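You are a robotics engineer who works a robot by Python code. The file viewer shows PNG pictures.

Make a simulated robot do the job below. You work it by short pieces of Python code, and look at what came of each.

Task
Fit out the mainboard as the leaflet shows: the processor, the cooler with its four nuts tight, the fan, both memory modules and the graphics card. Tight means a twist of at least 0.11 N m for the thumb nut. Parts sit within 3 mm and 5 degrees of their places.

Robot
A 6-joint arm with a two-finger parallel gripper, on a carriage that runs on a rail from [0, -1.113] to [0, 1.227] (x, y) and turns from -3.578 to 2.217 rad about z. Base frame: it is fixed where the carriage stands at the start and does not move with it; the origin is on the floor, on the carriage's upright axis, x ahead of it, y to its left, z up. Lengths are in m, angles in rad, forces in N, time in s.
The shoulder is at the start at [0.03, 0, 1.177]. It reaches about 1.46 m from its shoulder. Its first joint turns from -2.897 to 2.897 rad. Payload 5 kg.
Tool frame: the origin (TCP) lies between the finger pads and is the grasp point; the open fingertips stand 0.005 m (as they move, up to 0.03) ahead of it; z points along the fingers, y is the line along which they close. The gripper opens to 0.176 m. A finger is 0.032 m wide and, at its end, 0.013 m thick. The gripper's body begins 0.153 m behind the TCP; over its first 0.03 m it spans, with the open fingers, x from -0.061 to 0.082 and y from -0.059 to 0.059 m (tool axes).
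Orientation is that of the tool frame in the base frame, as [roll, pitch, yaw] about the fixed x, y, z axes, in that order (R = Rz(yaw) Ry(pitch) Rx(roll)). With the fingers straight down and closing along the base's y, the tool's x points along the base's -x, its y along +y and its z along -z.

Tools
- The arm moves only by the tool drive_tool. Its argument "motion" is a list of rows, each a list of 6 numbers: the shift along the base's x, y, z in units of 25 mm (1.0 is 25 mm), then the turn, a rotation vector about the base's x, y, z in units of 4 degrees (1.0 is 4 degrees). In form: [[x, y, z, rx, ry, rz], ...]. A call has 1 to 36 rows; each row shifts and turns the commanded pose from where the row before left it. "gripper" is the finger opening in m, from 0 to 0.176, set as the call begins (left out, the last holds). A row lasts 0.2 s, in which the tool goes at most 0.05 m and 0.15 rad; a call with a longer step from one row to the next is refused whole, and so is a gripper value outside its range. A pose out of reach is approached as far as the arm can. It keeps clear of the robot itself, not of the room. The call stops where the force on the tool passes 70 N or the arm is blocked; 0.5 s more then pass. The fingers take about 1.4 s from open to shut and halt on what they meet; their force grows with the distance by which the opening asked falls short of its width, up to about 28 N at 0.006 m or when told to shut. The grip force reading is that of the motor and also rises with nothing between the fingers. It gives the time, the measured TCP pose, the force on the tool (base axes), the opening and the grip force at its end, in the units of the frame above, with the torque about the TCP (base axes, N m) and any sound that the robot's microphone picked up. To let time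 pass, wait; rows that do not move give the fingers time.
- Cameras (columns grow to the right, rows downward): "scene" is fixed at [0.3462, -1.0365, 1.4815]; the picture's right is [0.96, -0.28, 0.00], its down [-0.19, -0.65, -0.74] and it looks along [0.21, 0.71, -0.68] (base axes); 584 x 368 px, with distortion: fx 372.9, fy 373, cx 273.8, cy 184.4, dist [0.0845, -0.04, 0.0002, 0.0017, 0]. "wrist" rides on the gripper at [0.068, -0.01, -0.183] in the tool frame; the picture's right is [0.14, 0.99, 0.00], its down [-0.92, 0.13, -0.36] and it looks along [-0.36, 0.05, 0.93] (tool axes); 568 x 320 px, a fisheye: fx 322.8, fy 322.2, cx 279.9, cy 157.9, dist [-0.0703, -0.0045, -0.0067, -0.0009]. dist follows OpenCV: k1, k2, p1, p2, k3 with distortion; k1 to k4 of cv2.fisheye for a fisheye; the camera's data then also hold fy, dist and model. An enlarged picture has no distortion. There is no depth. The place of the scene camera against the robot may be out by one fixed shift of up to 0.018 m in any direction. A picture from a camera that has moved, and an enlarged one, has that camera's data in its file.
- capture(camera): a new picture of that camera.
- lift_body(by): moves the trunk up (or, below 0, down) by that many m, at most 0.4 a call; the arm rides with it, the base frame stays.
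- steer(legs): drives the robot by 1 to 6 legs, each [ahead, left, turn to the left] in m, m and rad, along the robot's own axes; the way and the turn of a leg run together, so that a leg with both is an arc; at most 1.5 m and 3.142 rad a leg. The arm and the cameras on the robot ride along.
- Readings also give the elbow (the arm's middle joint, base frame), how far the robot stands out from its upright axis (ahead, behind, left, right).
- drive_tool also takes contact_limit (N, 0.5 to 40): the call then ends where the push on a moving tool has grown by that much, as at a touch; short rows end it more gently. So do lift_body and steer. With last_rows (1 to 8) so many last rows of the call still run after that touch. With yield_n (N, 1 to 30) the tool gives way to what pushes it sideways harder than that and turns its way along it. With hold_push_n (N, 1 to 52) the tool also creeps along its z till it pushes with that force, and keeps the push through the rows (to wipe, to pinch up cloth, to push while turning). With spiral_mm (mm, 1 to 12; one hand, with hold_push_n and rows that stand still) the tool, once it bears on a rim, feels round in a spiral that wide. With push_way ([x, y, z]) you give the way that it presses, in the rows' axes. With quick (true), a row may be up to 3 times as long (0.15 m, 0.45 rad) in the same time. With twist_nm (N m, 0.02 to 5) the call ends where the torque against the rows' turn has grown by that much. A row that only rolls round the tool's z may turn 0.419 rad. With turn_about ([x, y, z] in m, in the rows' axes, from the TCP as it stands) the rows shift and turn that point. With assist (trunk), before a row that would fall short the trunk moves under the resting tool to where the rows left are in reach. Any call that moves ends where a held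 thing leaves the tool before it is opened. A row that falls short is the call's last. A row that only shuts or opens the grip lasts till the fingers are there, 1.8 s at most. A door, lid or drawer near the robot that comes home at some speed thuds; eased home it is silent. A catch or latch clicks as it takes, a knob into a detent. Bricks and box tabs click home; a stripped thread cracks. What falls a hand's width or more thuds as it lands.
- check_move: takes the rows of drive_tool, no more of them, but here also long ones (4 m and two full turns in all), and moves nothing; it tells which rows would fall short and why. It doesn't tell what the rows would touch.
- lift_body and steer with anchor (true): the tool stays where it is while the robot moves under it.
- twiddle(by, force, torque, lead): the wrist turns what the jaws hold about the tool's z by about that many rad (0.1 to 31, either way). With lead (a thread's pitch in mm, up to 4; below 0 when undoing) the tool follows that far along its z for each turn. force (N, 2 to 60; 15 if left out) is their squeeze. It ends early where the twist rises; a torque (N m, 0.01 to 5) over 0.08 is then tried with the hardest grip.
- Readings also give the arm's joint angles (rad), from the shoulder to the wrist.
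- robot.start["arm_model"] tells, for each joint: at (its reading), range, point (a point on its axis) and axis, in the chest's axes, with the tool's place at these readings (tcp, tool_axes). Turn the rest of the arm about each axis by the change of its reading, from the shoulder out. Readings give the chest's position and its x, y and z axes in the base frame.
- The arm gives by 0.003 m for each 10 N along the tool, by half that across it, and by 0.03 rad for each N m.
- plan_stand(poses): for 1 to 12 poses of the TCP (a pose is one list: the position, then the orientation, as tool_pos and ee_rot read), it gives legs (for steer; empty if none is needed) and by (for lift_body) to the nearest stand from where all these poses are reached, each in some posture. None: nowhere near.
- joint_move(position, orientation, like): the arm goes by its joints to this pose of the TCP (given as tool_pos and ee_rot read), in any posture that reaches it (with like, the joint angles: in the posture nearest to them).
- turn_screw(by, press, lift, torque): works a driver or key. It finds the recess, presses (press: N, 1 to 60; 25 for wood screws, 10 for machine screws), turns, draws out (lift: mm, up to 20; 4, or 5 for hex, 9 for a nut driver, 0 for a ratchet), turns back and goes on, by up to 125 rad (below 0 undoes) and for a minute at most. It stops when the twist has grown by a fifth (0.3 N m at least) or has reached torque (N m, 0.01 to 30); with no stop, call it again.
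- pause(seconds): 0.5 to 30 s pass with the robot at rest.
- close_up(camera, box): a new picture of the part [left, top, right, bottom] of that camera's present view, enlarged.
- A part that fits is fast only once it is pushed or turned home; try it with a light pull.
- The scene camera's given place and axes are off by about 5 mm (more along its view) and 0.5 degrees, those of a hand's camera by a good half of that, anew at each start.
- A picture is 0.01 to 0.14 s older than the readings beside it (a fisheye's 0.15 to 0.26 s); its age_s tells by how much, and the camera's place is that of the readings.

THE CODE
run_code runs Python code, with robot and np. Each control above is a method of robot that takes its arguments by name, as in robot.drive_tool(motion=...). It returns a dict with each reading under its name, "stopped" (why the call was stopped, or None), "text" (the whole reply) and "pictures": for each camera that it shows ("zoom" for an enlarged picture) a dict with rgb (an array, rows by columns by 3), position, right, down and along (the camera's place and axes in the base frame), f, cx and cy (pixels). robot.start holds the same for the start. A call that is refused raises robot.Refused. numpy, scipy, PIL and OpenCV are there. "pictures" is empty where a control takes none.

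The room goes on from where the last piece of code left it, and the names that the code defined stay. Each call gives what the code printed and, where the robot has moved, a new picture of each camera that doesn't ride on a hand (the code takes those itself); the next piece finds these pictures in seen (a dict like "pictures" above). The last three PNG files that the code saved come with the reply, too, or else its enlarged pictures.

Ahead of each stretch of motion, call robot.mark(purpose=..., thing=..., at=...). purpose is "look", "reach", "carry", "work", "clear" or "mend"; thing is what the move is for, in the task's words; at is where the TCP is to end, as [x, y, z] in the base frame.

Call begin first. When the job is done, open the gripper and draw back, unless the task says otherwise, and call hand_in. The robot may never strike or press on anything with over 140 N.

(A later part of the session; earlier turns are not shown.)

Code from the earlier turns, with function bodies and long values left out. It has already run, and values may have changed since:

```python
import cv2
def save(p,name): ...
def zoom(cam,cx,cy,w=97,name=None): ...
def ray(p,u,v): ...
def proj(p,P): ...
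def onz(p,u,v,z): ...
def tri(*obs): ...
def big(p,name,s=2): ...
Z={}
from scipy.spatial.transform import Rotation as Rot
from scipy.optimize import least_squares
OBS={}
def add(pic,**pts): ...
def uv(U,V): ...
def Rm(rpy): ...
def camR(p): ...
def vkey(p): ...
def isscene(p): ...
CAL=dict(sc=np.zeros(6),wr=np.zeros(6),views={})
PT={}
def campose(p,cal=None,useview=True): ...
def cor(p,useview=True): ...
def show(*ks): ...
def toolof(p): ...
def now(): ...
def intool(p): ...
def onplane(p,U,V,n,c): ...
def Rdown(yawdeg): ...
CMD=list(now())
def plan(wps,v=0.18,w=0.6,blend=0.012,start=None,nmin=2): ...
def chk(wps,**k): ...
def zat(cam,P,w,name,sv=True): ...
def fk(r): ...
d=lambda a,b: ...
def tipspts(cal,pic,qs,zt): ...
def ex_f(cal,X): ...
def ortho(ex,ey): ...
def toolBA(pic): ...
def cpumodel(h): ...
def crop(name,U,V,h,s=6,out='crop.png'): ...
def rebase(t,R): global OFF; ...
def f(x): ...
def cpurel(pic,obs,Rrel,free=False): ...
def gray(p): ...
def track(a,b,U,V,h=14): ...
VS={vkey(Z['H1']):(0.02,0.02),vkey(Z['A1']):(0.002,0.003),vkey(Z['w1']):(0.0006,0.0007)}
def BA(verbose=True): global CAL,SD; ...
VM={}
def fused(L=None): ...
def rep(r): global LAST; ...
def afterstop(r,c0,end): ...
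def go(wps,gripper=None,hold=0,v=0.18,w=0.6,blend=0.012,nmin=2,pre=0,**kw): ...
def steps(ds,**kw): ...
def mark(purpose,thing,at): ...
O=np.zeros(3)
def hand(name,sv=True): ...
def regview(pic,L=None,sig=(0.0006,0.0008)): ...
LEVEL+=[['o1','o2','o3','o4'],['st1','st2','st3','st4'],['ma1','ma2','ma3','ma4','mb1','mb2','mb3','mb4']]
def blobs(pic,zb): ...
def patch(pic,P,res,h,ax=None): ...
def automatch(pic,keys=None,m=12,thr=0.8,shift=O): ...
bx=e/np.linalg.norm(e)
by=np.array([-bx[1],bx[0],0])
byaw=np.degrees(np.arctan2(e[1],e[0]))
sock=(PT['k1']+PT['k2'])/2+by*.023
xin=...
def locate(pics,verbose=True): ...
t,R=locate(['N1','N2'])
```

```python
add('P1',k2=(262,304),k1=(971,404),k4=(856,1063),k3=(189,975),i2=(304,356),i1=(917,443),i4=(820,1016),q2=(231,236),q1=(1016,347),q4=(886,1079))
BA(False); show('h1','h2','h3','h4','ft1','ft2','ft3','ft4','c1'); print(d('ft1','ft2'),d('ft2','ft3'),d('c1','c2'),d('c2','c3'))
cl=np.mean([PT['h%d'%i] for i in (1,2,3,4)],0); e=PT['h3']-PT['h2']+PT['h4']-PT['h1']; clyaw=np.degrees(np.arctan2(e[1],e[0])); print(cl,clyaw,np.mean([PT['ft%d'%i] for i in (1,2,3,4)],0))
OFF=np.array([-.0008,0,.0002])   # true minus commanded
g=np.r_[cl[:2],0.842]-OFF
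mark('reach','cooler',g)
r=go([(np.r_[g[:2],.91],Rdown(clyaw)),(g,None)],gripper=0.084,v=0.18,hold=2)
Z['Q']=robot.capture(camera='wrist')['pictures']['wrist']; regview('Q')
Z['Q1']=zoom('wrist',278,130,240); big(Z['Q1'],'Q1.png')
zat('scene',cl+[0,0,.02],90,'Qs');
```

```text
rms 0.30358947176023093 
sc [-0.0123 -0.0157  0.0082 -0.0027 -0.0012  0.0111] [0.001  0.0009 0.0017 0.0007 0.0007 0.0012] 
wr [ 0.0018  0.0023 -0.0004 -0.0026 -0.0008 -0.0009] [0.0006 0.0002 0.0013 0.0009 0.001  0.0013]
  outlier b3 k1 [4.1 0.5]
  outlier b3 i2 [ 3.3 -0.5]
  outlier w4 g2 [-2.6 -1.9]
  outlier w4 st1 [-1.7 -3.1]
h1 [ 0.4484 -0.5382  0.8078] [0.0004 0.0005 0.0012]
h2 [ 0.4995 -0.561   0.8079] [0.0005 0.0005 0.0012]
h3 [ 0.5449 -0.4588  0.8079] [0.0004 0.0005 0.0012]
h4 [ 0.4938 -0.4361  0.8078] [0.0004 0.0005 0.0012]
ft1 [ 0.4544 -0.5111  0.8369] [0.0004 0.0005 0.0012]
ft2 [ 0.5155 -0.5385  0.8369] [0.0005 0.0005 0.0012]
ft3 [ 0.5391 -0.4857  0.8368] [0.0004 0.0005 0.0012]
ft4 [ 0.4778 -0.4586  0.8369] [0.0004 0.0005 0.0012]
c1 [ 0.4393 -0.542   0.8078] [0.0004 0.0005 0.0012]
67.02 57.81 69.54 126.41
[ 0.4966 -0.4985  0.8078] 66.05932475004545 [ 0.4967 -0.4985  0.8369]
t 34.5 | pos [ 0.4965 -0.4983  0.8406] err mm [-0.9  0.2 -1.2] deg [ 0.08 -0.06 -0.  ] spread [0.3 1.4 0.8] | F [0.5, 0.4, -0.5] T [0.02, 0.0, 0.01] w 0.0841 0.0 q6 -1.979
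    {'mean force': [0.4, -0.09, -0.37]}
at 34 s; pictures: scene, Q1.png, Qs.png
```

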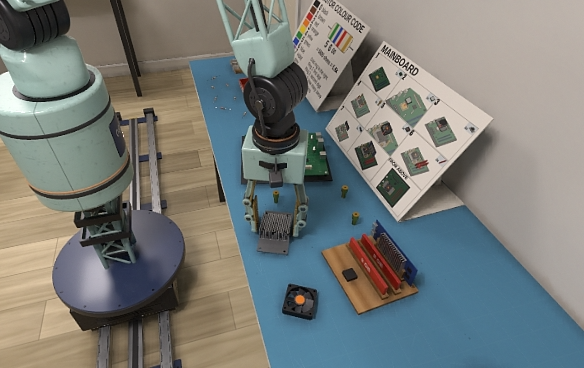

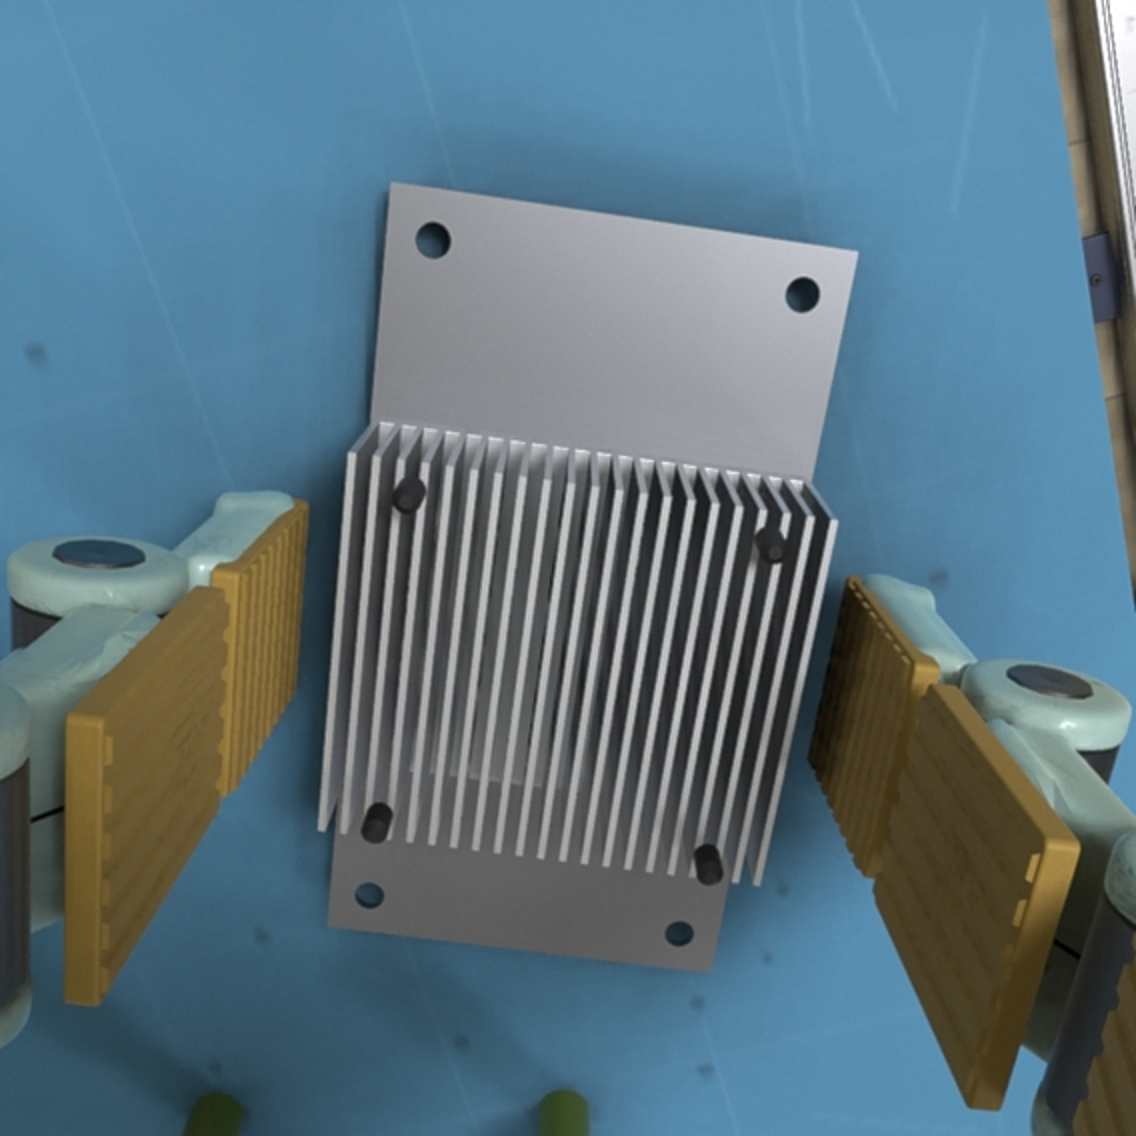

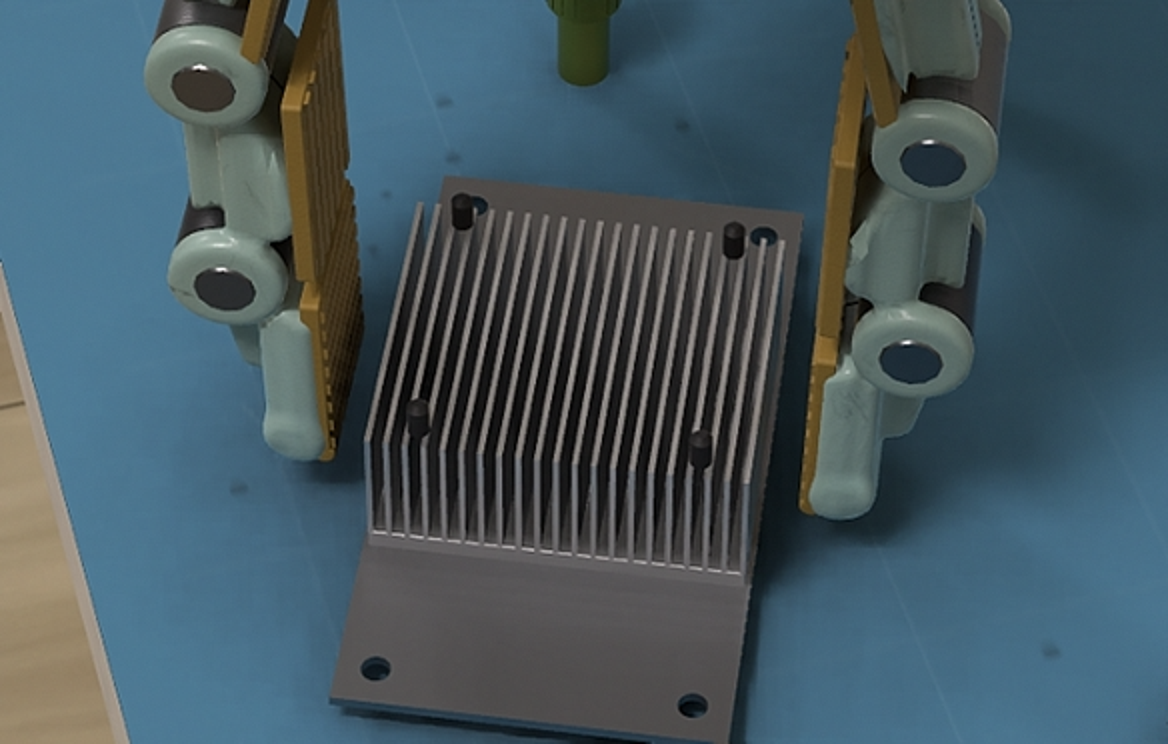

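```python
add('Q1',h2=(433,240),h1=(802,295),h3=(370,895),h4=(679,934),c2=(391,182),c1=(858,252),c3=(328,926),c4=(711,971),s9=(37,353),s1=(938,577),s7=(262,936),s6=(462,1043),s4=(698,1002),s5=(706,1070),s3=(768,958),s2=(784,890))
BA(); t,R=toolBA('Q1'); cl=np.mean([PT['h%d'%i] for i in (1,2,3,4)],0); print('cooler in tool',R.T@(cl-t),R.T@(PT['h3']-PT['h2']))
X,e=tri((cor('Q1'),*uv(846,579)),(cor('Qs'),*uv(336,458))); print('tip',R.T@(X-t),e)
r=steps([O]*4,gripper=0.058)
Z['R1']=zoom('wrist',278,130,240); big(Z['R1'],'R1.png')
```

```text
rms 0.3015468080072584 
sc [-0.0126 -0.0158  0.0086 -0.0028 -0.0012  0.0109] [0.001  0.0009 0.0017 0.0007 0.0007 0.0012] 
wr [ 0.002   0.0023 -0.0007 -0.0025 -0.001  -0.0008] [0.0005 0.0002 0.0013 0.0009 0.001  0.0012]
view A1 [-0.0005 -0.0001 -0.0016  0.0044  0.0015  0.0026]
view B1 [ 0.0001  0.0003  0.002   0.0003  0.0003 -0.0006]
view C1 [-0.0002 -0.001  -0.0004 -0.0004 -0.0006  0.0013]
view H1 [-0.004  -0.0124 -0.0079  0.0079 -0.0171 -0.0201]
view I1 [-0.0001  0.0001 -0.0004 -0.     -0.      0.0001]
view M1 [ 0.0005 -0.0006  0.0002 -0.0003  0.0003 -0.0001]
view N1 [-0.0005  0.0004  0.0001  0.      0.     -0.0004]
view P1 [-0.0004  0.0005 -0.0026 -0.     -0.0002 -0.0003]
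view Q1 [ 0.0004  0.0003  0.0006  0.0001 -0.0001  0.0001]
view w1 [-0.      0.0001 -0.0002 -0.0003 -0.0001 -0.0001]
  outlier b3 k1 [4.1 0.5]
  outlier b3 i2 [ 3.3 -0.5]
  outlier w4 g2 [-2.6 -1.9]
  outlier w4 st1 [-1.6 -3. ]
cooler in tool [0.0009 0.0001 0.0332] [-0.1118 -0.      0.0002]
tip [0.0157 0.0422 0.0266] [0.0001, 0.0001]
t 35.8 | pos [ 0.4967 -0.4984  0.8406] err mm [-0.8  0.1 -1.2] deg [ 0.03 -0.12  0.05] spread [0.8 1.1 0.7] | F [0.5, -0.5, 0.8] T [-0.01, -0.03, 0.03] w 0.0681 25.2 q6 -1.981
    {'mean force': [-0.17, -0.31, 0.12]}
at 36 s; pictures: scene, R1.png
```

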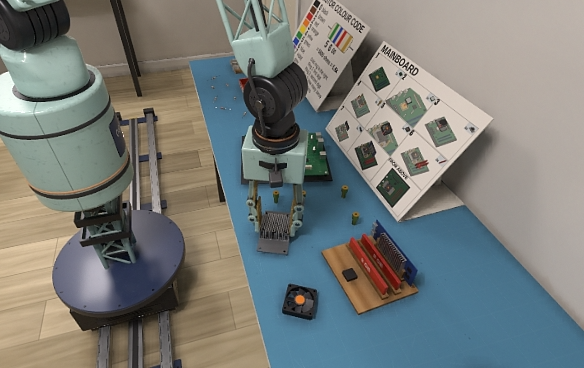

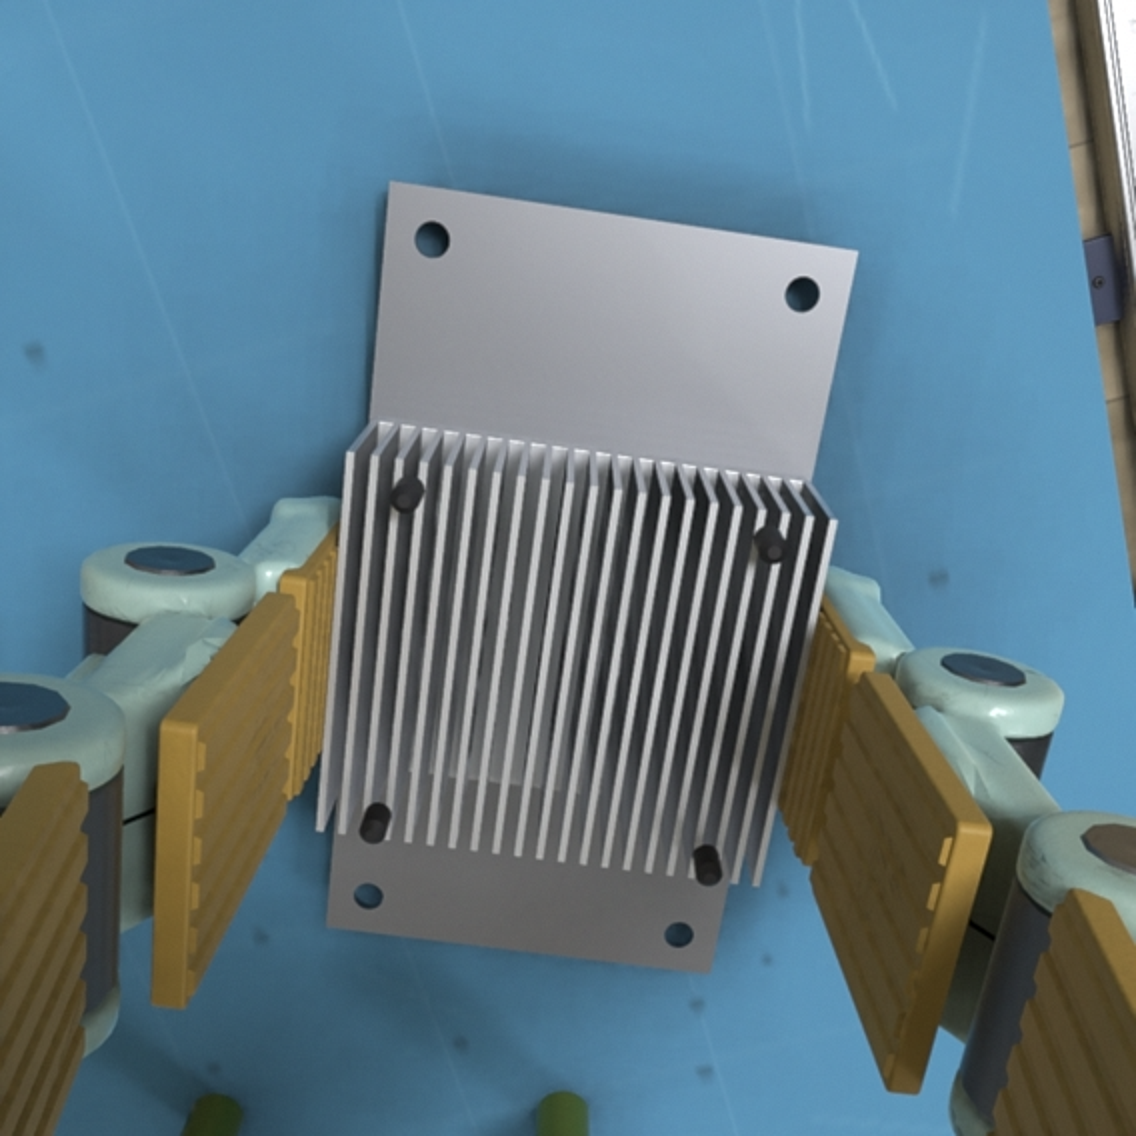

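```python
stc=np.mean([PT['st%d'%i] for i in (1,2,3,4)],0)
def height(pic,U,V,P):
    o,dd=ray(cor(pic),*uv(U,V)); s=((P[:2]-o[:2])@dd[:2])/(dd[:2]@dd[:2]); return (o+s*dd)[2]
print(stc,'stud tip',height('b3',85,388,PT['st1']),height('b3',1121,356,PT['st2']))
Rp=Rdown(byaw); cin=np.array([.0009,0,.0328])
g=np.r_[stc[:2],0.888]-Rp@np.r_[cin[:2],0]-OFF
mark('carry','cooler',np.r_[g[:2],.871])
r=go([(np.r_[CMD[0][:2],.915],None),(np.r_[g[:2],.918],Rp),(g,None)],v=0.16,hold=2)
Z['S1']=zoom('wrist',278,130,260); big(Z['S1'],'S1.png'); regview('S1',sig=(.0008,.001))
Z['S2']=zoom('wrist',288,62,130); big(Z['S2'],'S2.png')
zat('scene',stc+[0,0,.01],65,'Ss');
```

```text
[ 0.6326 -0.2189  0.8362] stud tip 0.846790204118973 0.8470467506951267
t 40.3 | pos [ 0.6351 -0.2191  0.8864] err mm [ 0.9 -0.  -1.4] deg [-0.03  0.1  -0.  ] spread [1.6 0.6 0.5] | F [0.1, -0.3, -1.5] T [-0.01, 0.02, 0.01] w 0.0681 25.4 q6 -0.115
    {'mean force': [0.21, -0.15, -2.29]}
at 40 s; pictures: scene, S1.png, S2.png, Ss.png
```

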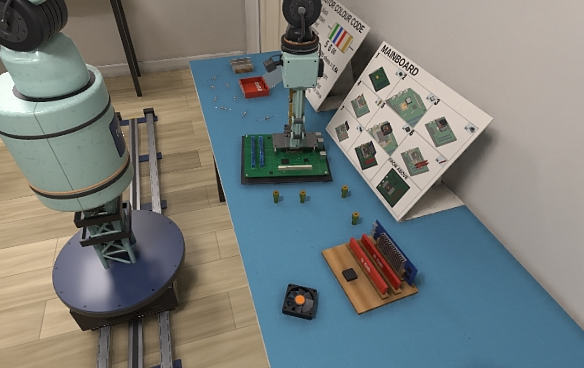

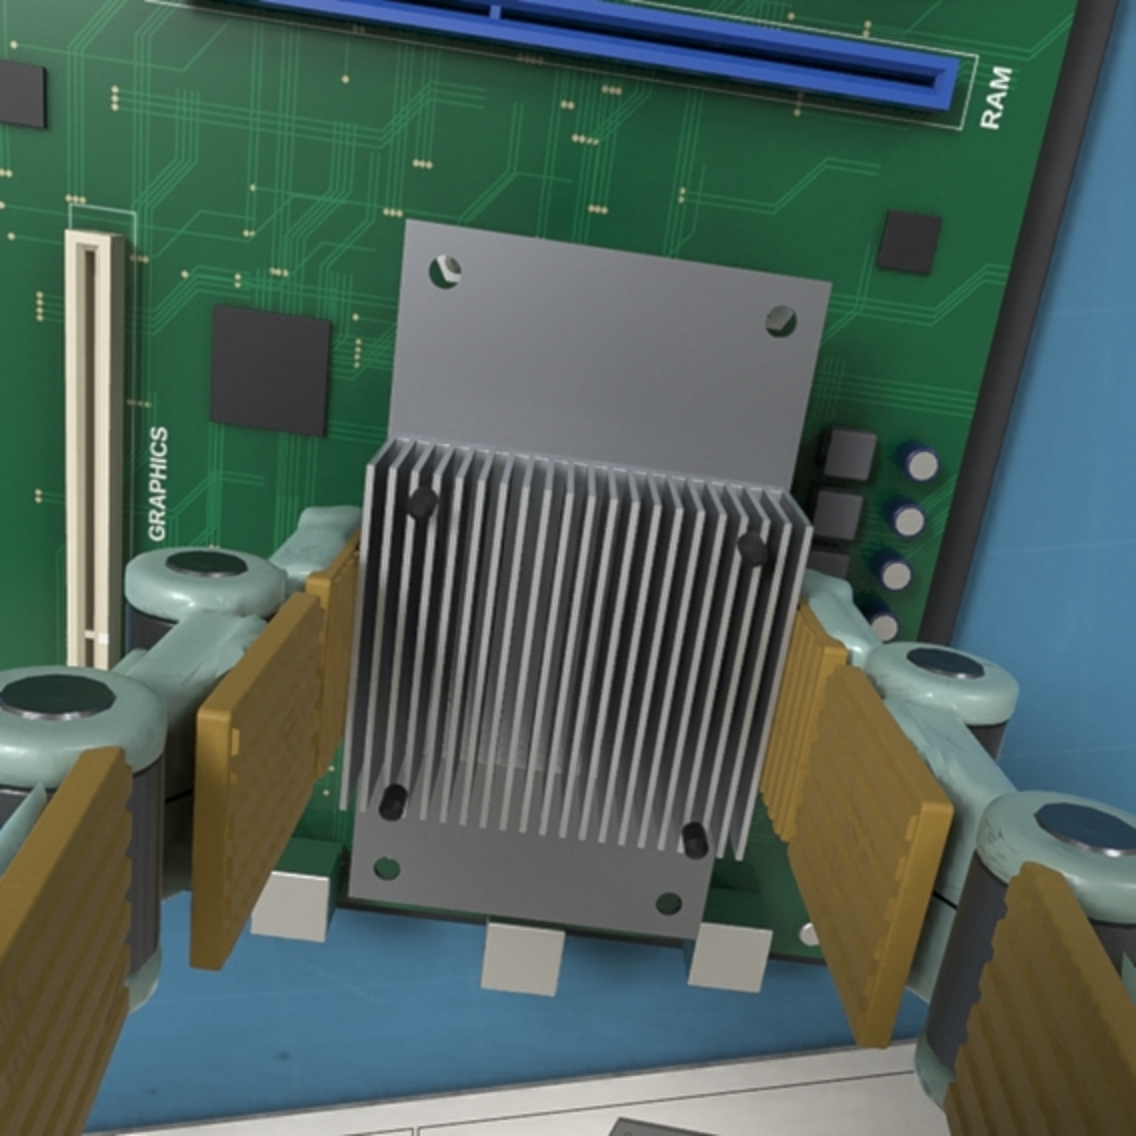

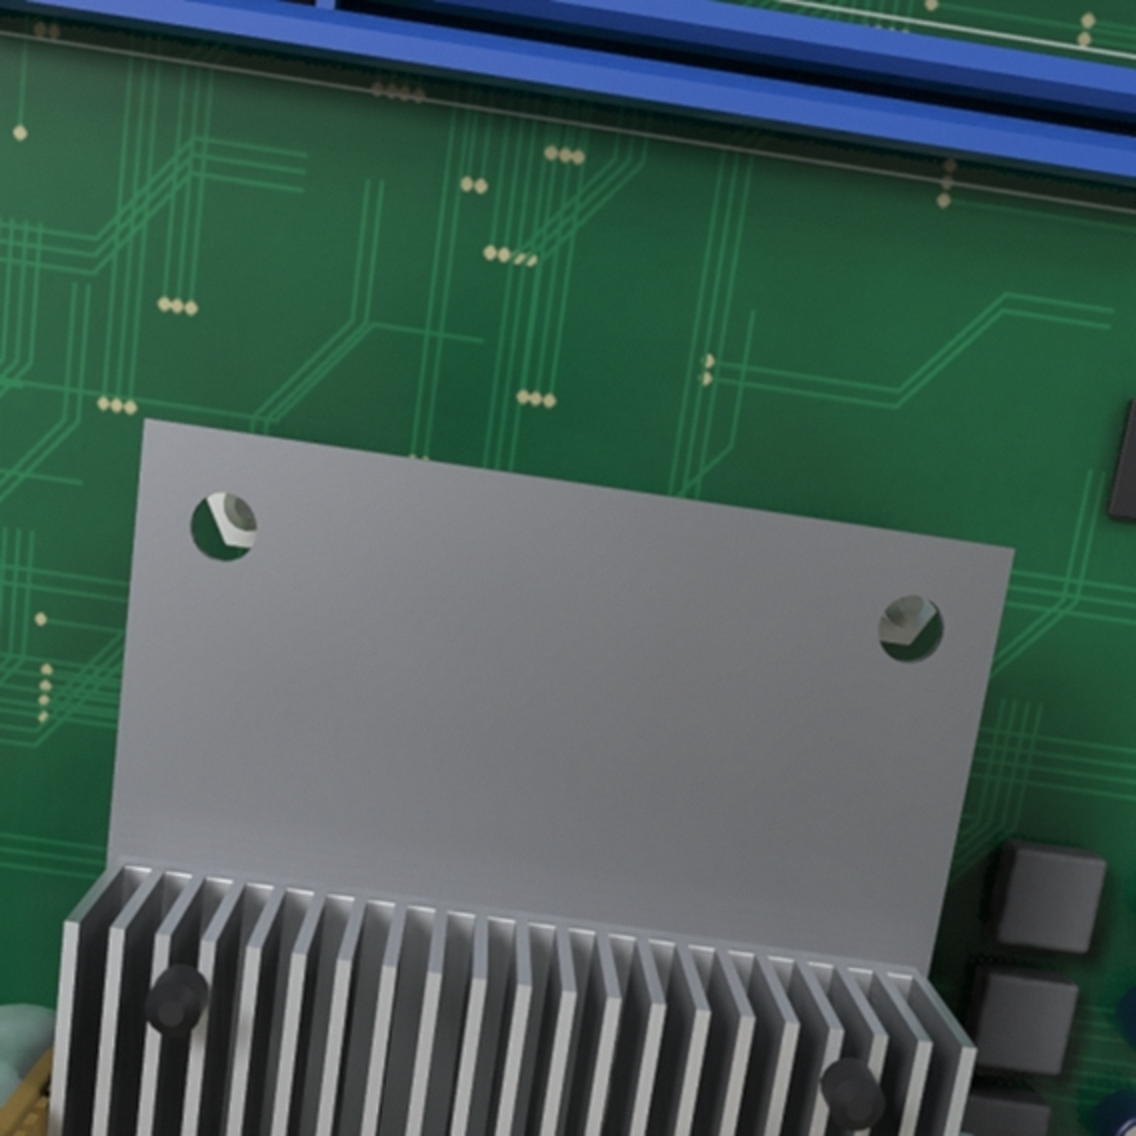

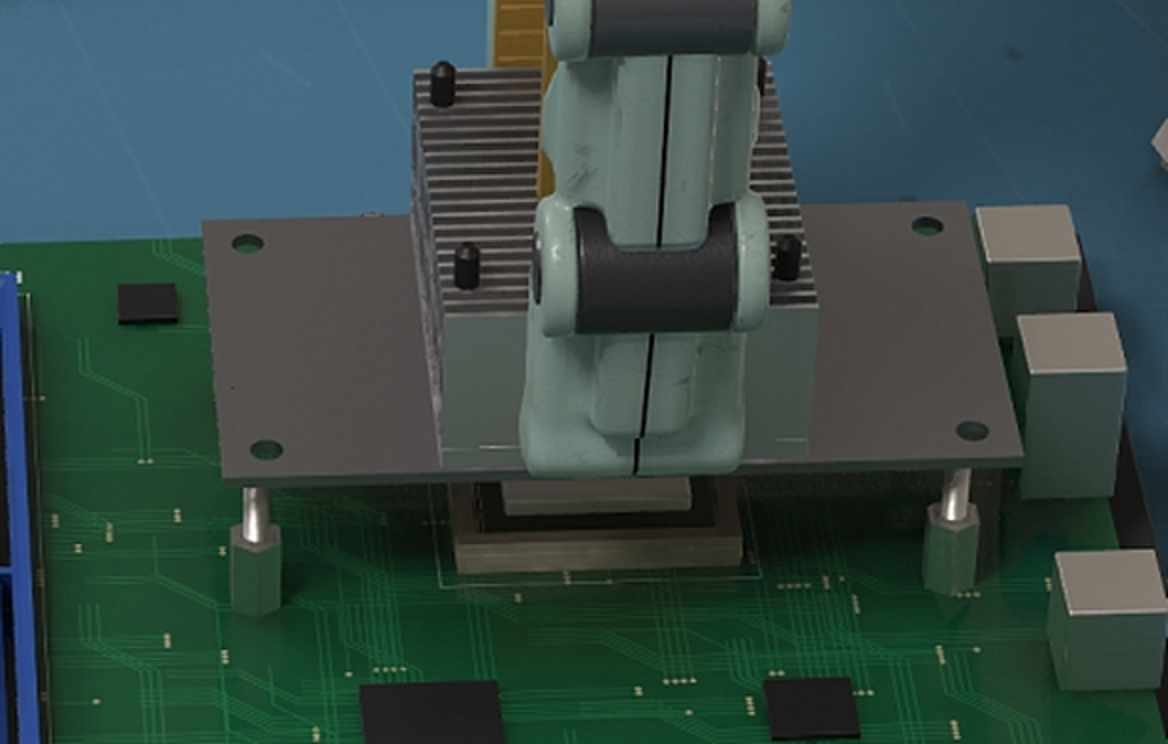

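```python
automatch('S1'); automatch('S2')
Z['S3']=robot.close_up(camera='wrist',box=[150,0,460,60])['pictures']['zoom']
add('S1',H1=(445,272),H4=(781,321),H2=(387,868),H3=(668,903),g1=(65,230),g4=(111,236),mb4=(960,57),mb3=(949,110))
add('S2',H1=(224,526),H4=(911,628))
add('Ss',H1=(266,450),H4=(247,243),H2=(973,430),H3=(927,225))
LEVEL.append(['H1','H2','H3','H4'])
BA()
for i in '1234': print(1e3*(PT['st'+i]-PT['H'+i]))
t,R=toolBA('S1'); print(t-CMD[0], R.T@(np.mean([PT['H'+i] for i in '1234'],0)-t))
for i in '14': print([np.round(2*proj(cor('S2'),PT['st'+i]+[0,0,h])[0]+.5) for h in (0,.0108)])
crop('S2',224,526,60,7,'c1.png');crop('S2',911,628,60,7,'c2.png')
```

```text
S1 matched 7 of 7 median shift mm [0.0899 0.8496 0.    ]
S2 matched 2 of 2 median shift mm [0.2219 0.8536 0.    ]
rms 0.2980901218149757 
sc [-0.0124 -0.0158  0.0085 -0.0028 -0.0012  0.0112] [0.0009 0.0008 0.0015 0.0007 0.0006 0.001 ] 
wr [ 0.0018  0.0023 -0.0004 -0.0024 -0.001  -0.001 ] [0.0005 0.0002 0.0011 0.0009 0.0009 0.0011]
view A1 [-0.0006 -0.0002 -0.0016  0.0045  0.0016  0.0027]
view B1 [ 0.0001  0.0002  0.0019  0.0003  0.0003 -0.0006]
view C1 [-0.0002 -0.0011 -0.0004 -0.0004 -0.0006  0.0013]
view H1 [-0.004  -0.0125 -0.0079  0.0079 -0.0171 -0.0201]
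view I1 [-0.      0.0001 -0.0004 -0.     -0.      0.0001]
view M1 [ 0.0006 -0.0005  0.0001 -0.0004  0.0003 -0.0001]
view N1 [-0.0005  0.0005  0.0001  0.      0.     -0.0004]
view P1 [-0.0004  0.0006 -0.0026 -0.     -0.0002 -0.0003]
view Q1 [ 0.0004  0.0004  0.0005  0.0001 -0.0001  0.0002]
view S1 [-0.0002 -0.0006  0.0002 -0.0001 -0.     -0.0001]
view w1 [-0.0001  0.0002 -0.0002 -0.0003 -0.0001 -0.0001]
  outlier b3 k1 [4.1 0.5]
  outlier b3 i2 [ 3.3 -0.5]
  outlier w4 g2 [-2.6 -1.9]
  outlier w4 st1 [-1.6 -3. ]
[ -1.334    1.02   -17.4433]
[ -1.4577   0.9943 -17.4087]
[ -1.356    1.2895 -17.4291]
[ -1.3801   0.7778 -17.4621]
[ 0.0007 -0.0006 -0.0012] [ 0.0008 -0.0001  0.0333]
[array([254., 499.]), array([242., 504.])]
[array([889., 594.]), array([908., 603.])]
at 40 s; pictures: c1.png, c2.png
```

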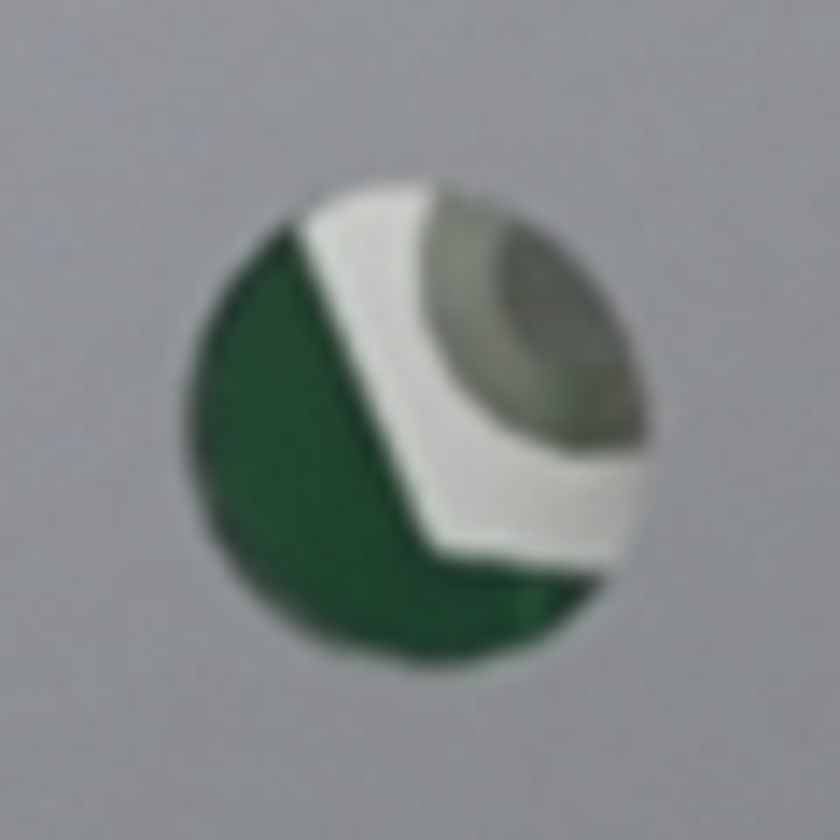

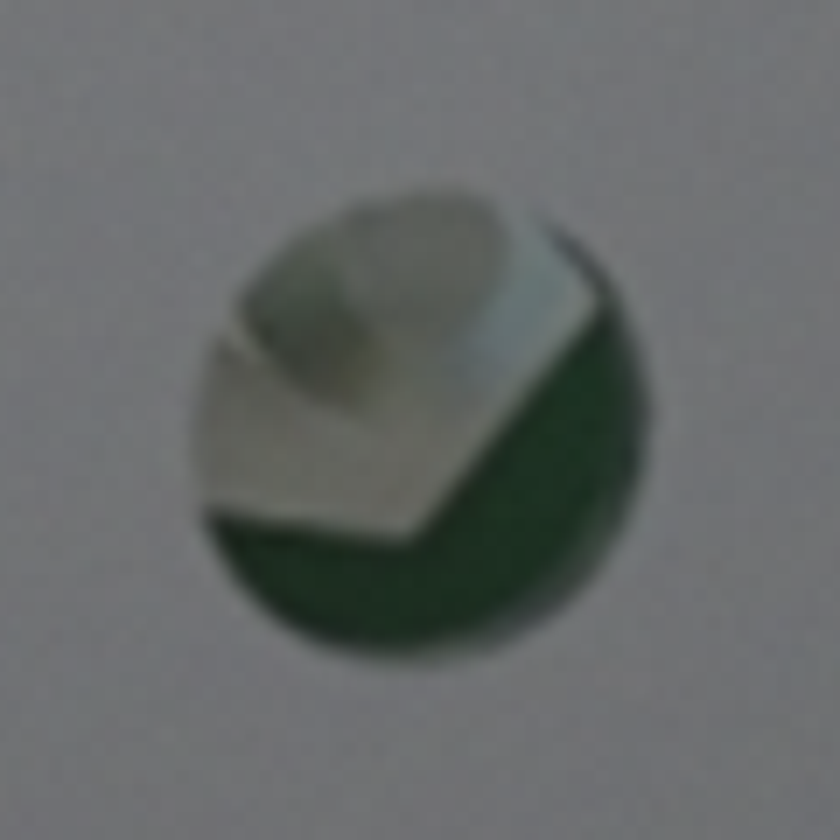

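```python
r=steps([[-.0008,.0008,-.0005],[-.0004,.0004,-.001]]+[[0,0,-.001]]*4+[[0,0,-.002]]*3+[[0,0,-.001]]*7,contact_limit=5.0)
Z['T2']=zoom('wrist',288,62,130); big(Z['T2'],'T2.png')
zat('scene',stc+[0,0,.01],65,'Ts');
```

```text
t 44.0 | pos [ 0.6341 -0.2176  0.8707] err mm [1.  0.3 1.4] deg [-0.14  0.1   0.08] spread [1.4 0.3 0.4] | F [0.0, 0.5, -1.6] T [-0.03, -0.08, -0.01] w 0.0681 25.7 q6 -0.112
    {'stopped': "stopped in row 16: the force on the tool changed by as much as was asked; the commanded pose now lies on the row's line, as far along as the tool got"}
at 44 s; pictures: scene, T2.png, Ts.png
```

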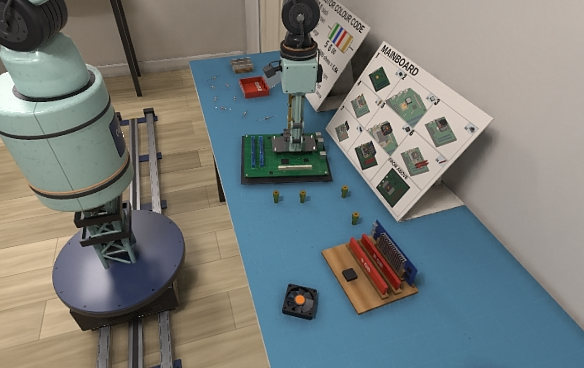

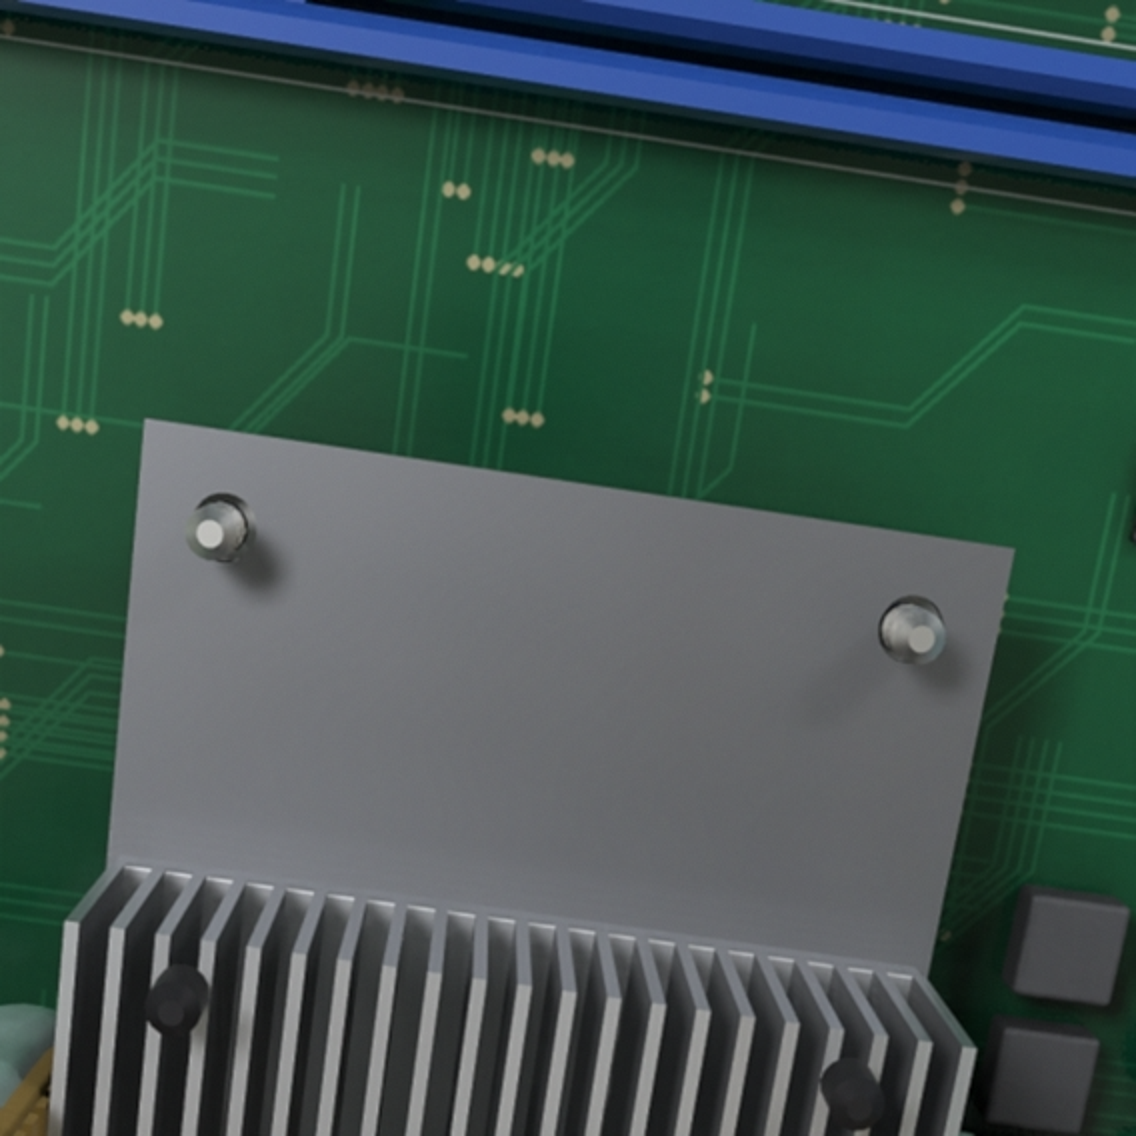

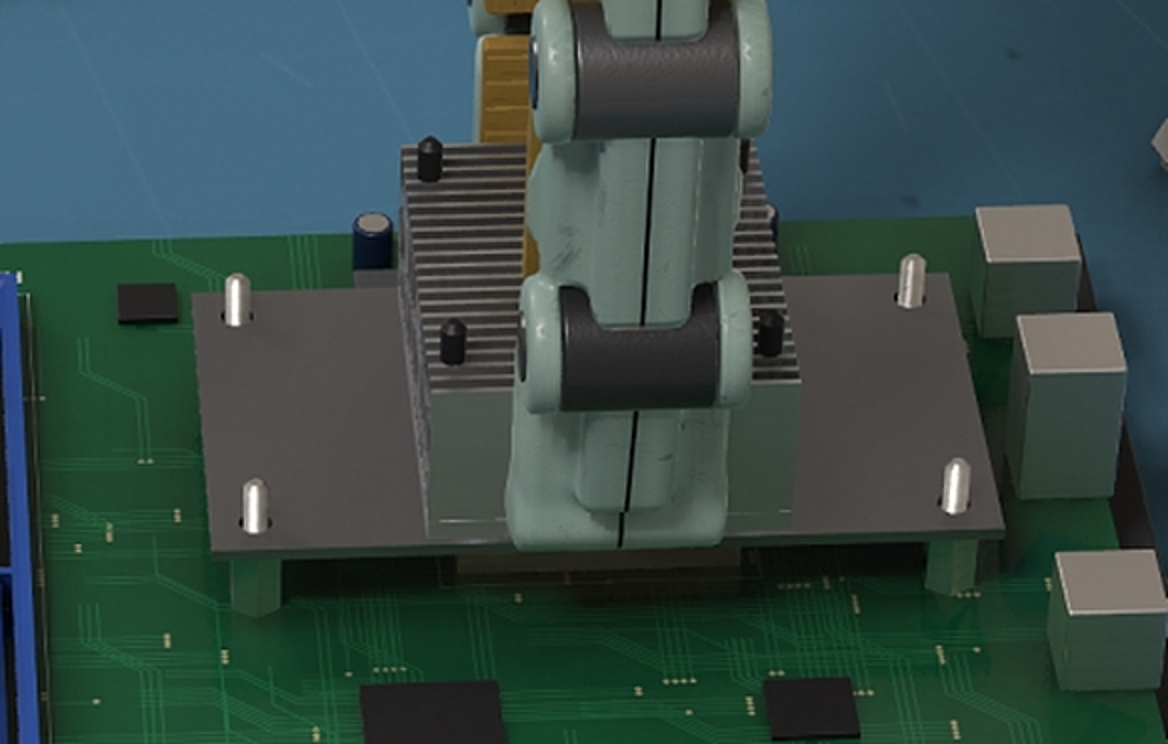

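```python
import time; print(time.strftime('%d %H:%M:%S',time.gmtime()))
show('n1','n2','n3','n4','s1')
print('plate top',height('Ts',256,524,PT['st1']),height('Ts',955,505,PT['st2']))
mark('clear','cooler',np.r_[CMD[0][:2],.915])
r=go([(np.r_[CMD[0][:2],.915],None)],gripper=0.080,pre=2,v=0.12)
Z['Us']=zat('scene',stc+[0,0,.01],65,'Us')
NY=32.
g=PT['n3']+[0,0,-.011+.026]
mark('reach','thumb nut',g)
r=go([(np.r_[CMD[0][:2]+[.005,-.02],.922],None),(np.r_[g[:2],.905],Rdown(NY)),(g,None)],gripper=0.032,hold=2)
hand('V1'); regview('V1'); zat('scene',PT['n3'],45,'Vs');
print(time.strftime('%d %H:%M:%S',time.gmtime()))
```

```text
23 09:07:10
n1 [ 0.5263 -0.3994  0.835 ] [0.0003 0.0004 0.0011]
n2 [ 0.5917 -0.4173  0.835 ] [0.0003 0.0004 0.0011]
n3 [ 0.7019 -0.4292  0.835 ] [0.0004 0.0005 0.0011]
n4 [ 0.6884 -0.5218  0.8349] [0.0004 0.0005 0.0011]
s1 [ 0.4355 -0.4865  0.801 ] [0.0004 0.0004 0.0011]
plate top 0.8381366890205447 0.8378790418568579
t 45.8 | pos [ 0.6337 -0.219   0.9157] err mm [ 0.6 -1.1  0.7] deg [-0.18 -0.09  0.02] spread [1.4 1.  0.4] | F [0.8, -0.5, -0.6] T [0.0, 0.06, 0.0] w 0.0803 0.0 q6 -0.115
t 48.7 | pos [ 0.702  -0.4299  0.8507] err mm [ 0.1 -0.8  0.8] deg [ 0.08  0.17 -0.26] spread [0.7 0.6 1.1] | F [-0.2, -0.5, 0.2] T [0.01, -0.01, 0.03] w 0.032 0.1 q6 -1.121
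    {'mean force': [0.31, 0.17, -0.22]}
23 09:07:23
at 49 s; pictures: scene, Us.png, V1.png, Vs.png
```

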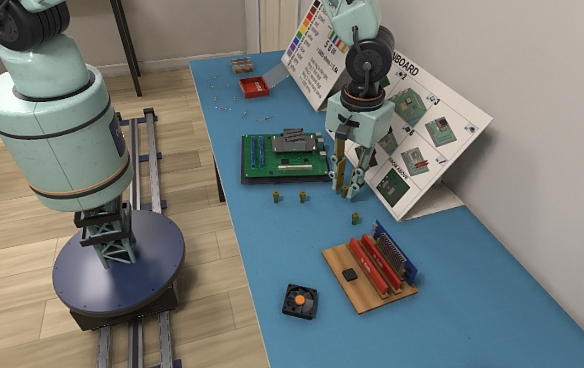

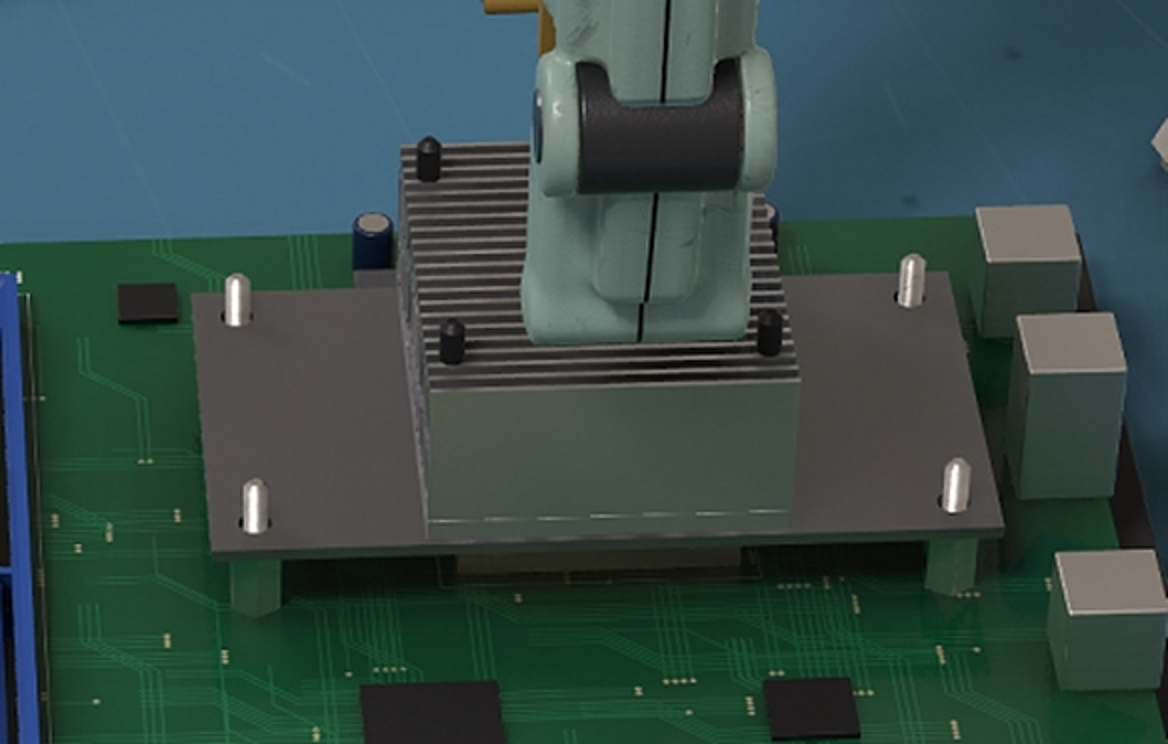

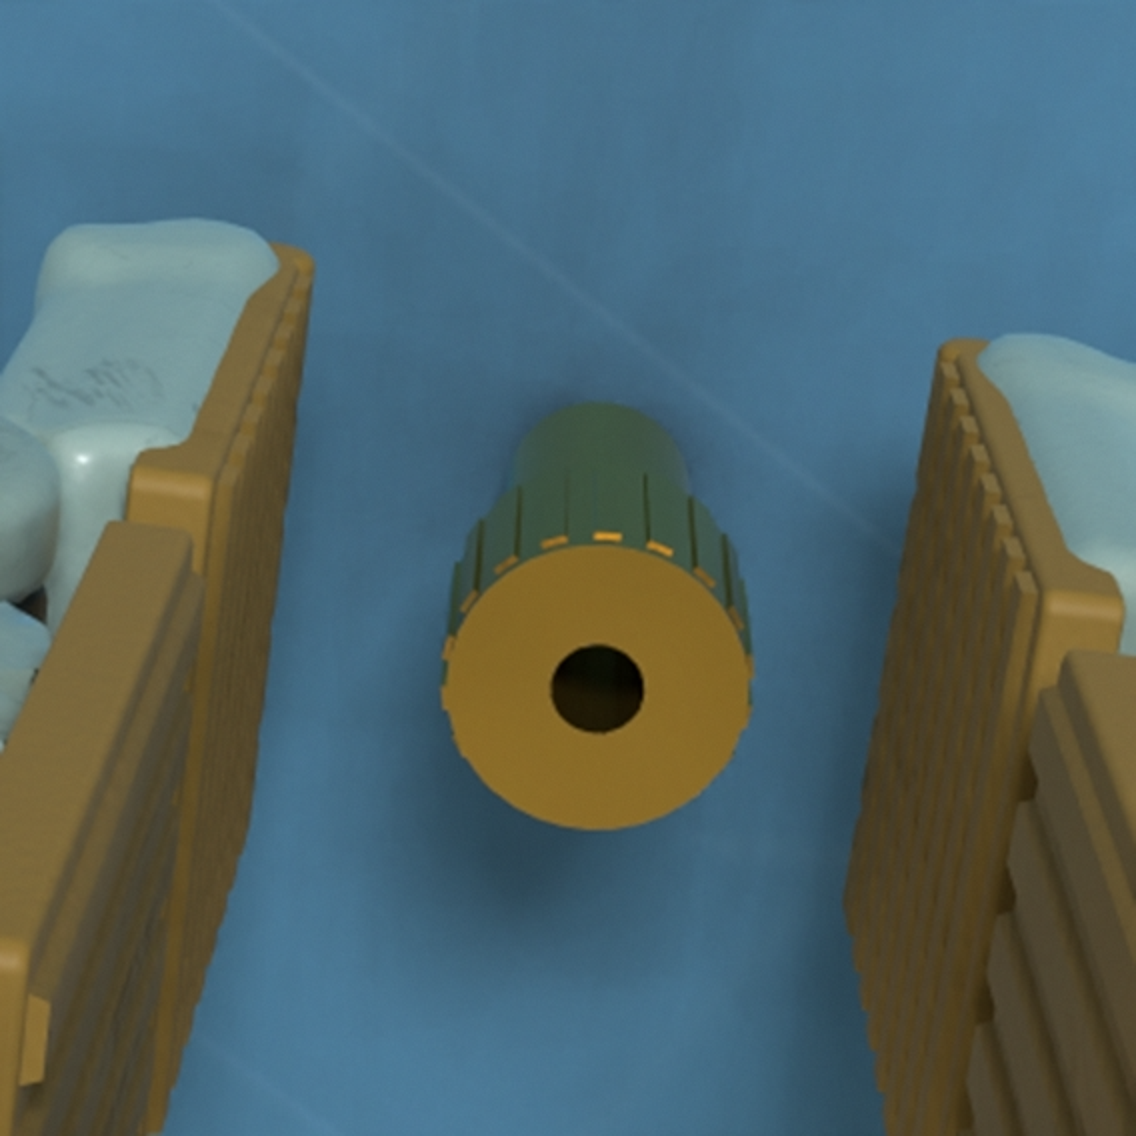

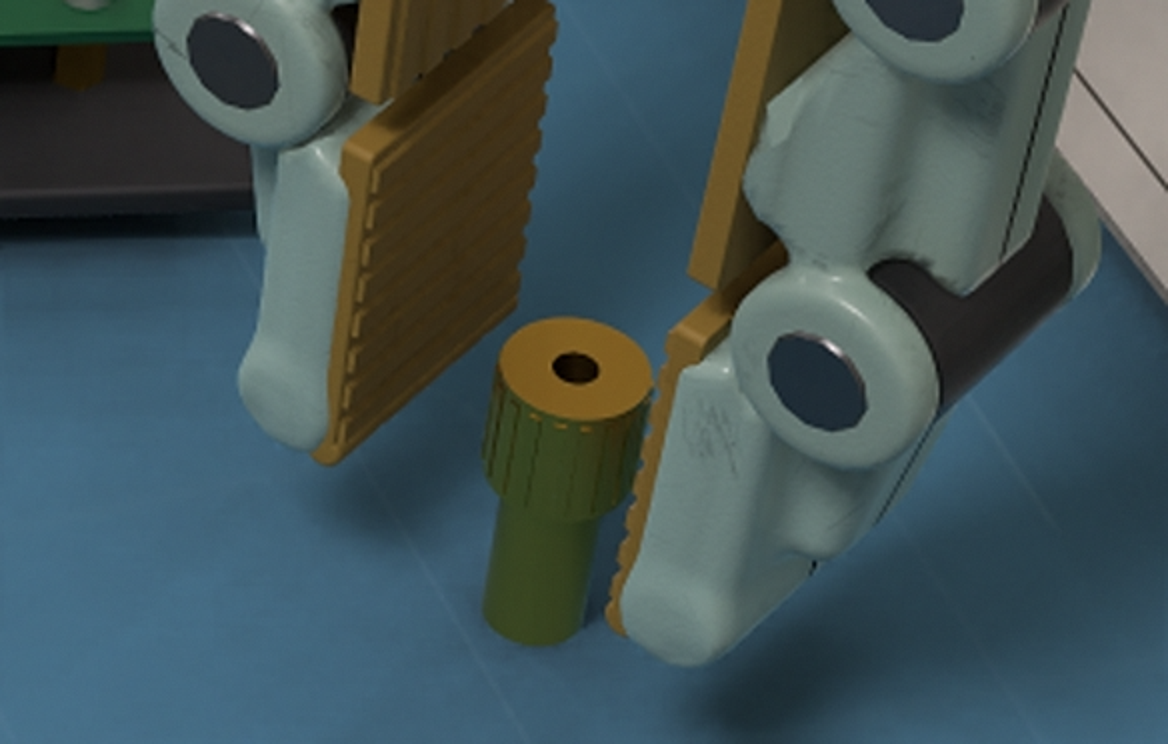

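```python
def nuttop(pic,P,rad=0.006):
    "centre of the dark bore near the projection of P, in 2x picture coordinates"
    p=cor(pic); u,v=proj(p,P)[0]; s=p['f']/((P-p['position'])@p['along'])
    a=np.asarray(p['rgb']).astype(np.float32); a=cv2.resize(a,None,fx=2,fy=2,interpolation=cv2.INTER_CUBIC); U,V=2*u+.5,2*v+.5; s*=2
    Y,X=np.mgrid[:a.shape[0],:a.shape[1]]; near=np.hypot(X-U,Y-V)<(rad+.004)*s
    red=a[...,0]; gold=near&(a[...,0]>a[...,1]+8)&(a[...,0]>a[...,2]+45)
    thr=0.62*np.median(red[gold]); n,l,st,c=cv2.connectedComponentsWithStats(((red<thr)&near).astype(np.uint8))
    A=np.pi*(0.0022*s)**2; best=[i for i in range(1,n) if 0.3*A<st[i,4]<1.5*A and np.hypot(*(c[i]-[U,V]))<rad*s]
    i=min(best,key=lambda i:np.hypot(*(c[i]-[U,V])))
    hull=cv2.convexHull(np.argwhere(l==i)[:,::-1].astype(np.int32)); m=cv2.moments(hull)
    return (m['m10']/m['m00'],m['m01']/m['m00'])
a=nuttop('V1',PT['n3']); b=nuttop('Vs',PT['n3']); print(a,b)
add('V1',n3=a); add('Vs',n3=b); t,R=locate(['V1']); print('nut in tool',R.T@(PT['n3']-t))
print('head dia',np.linalg.norm(onz(cor('V1'),*uv(441,690),.834)-onz(cor('V1'),*uv(754,690),.834)),'shank',np.linalg.norm(onz(cor('Vs'),*uv(483,607),.801)-onz(cor('Vs'),*uv(586,611),.801)))
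for a,b in [((938,349),(337,462)),((845,905),(519,305))]:
    X,e=tri((cor('V1'),*uv(*a)),(cor('Vs'),*uv(*b))); print('tip corner in tool',R.T@(X-t),e)
B=np.array([bx,by,[0,0,1]])
for q in [(430,390),(799,378)]: print('fin corner',1e3*B@(onplane(cor('Us'),*q,by,stc@by-.034)-stc))
for q in [(453,321),(770,312)]: print('pin tip',1e3*B@(onplane(cor('Us'),*q,by,stc@by-.025)-stc))
```

```text
(597.1237879851309, 688.5218487613403) (575.2492702860478, 368.02553998832457)
located [ 0.7016 -0.4302  0.8506] vs cmd mm [-0.21 -1.06  0.61] deg [ 0.08  0.17 -0.26] rms px 0.01 1
nut in tool [-0.0008  0.0007  0.0156]
head dia 0.01569349941130044 shank 0.010483706358051537
tip corner in tool [0.016  0.016  0.0267] [0.0001, 0.0001]
tip corner in tool [-0.015   0.0159  0.0262] [0.0002, 0.0002]
fin corner [-29.2487 -34.      31.9491]
fin corner [ 28.4118 -34.      32.1333]
pin tip [-25.1249 -25.      38.4609]
pin tip [ 24.5266 -25.      38.3929]
at 49 s; pictures: none, as the robot has not moved
```

```python
R=CMD[1]
r=steps([R@[-.0008,.0007,0],O,O,O],gripper=0.012)
hand('W0')
st=PT['st3']; ZT=0.8472
g=np.r_[st[:2],ZT+0.034+0.0156+0.0025]
mark('carry','thumb nut',g-[0,0,.004])
if 0.013<r['width']<0.018:
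    r=go([(np.r_[CMD[0][:2],.925],None),(np.r_[g[:2],.925],None),(g,None)],hold=3)
    hand('W1'); regview('W1'); Z['W2']=zoom('wrist',280,120,300); big(Z['W2'],'W2.png'); zat('scene',st+[0,0,.025],45,'Ws');
```

```text
t 49.6 | pos [ 0.7025 -0.4289  0.8506] err mm [ 0.3 -0.8  0.7] deg [0.   0.13 0.15] spread [1.1 0.9 0.1] | F [-0.5, 0.2, -0.6] T [0.01, -0.04, -0.02] w 0.0152 10.2 q6 -1.126
    {'mean force': [0.02, 0.14, 0.1]}
t 52.7 | pos [ 0.6938 -0.2032  0.8993] err mm [0.4 0.5 0. ] deg [0.02 0.19 0.12] spread [0.5 0.2 1.2] | F [-0.8, 0.5, 0.6] T [0.0, 0.01, -0.01] w 0.0152 10.6 q6 -0.857
    {'mean force': [0.0, -0.23, -0.4]}
at 53 s; pictures: scene, W1.png, W2.png, Ws.png
```

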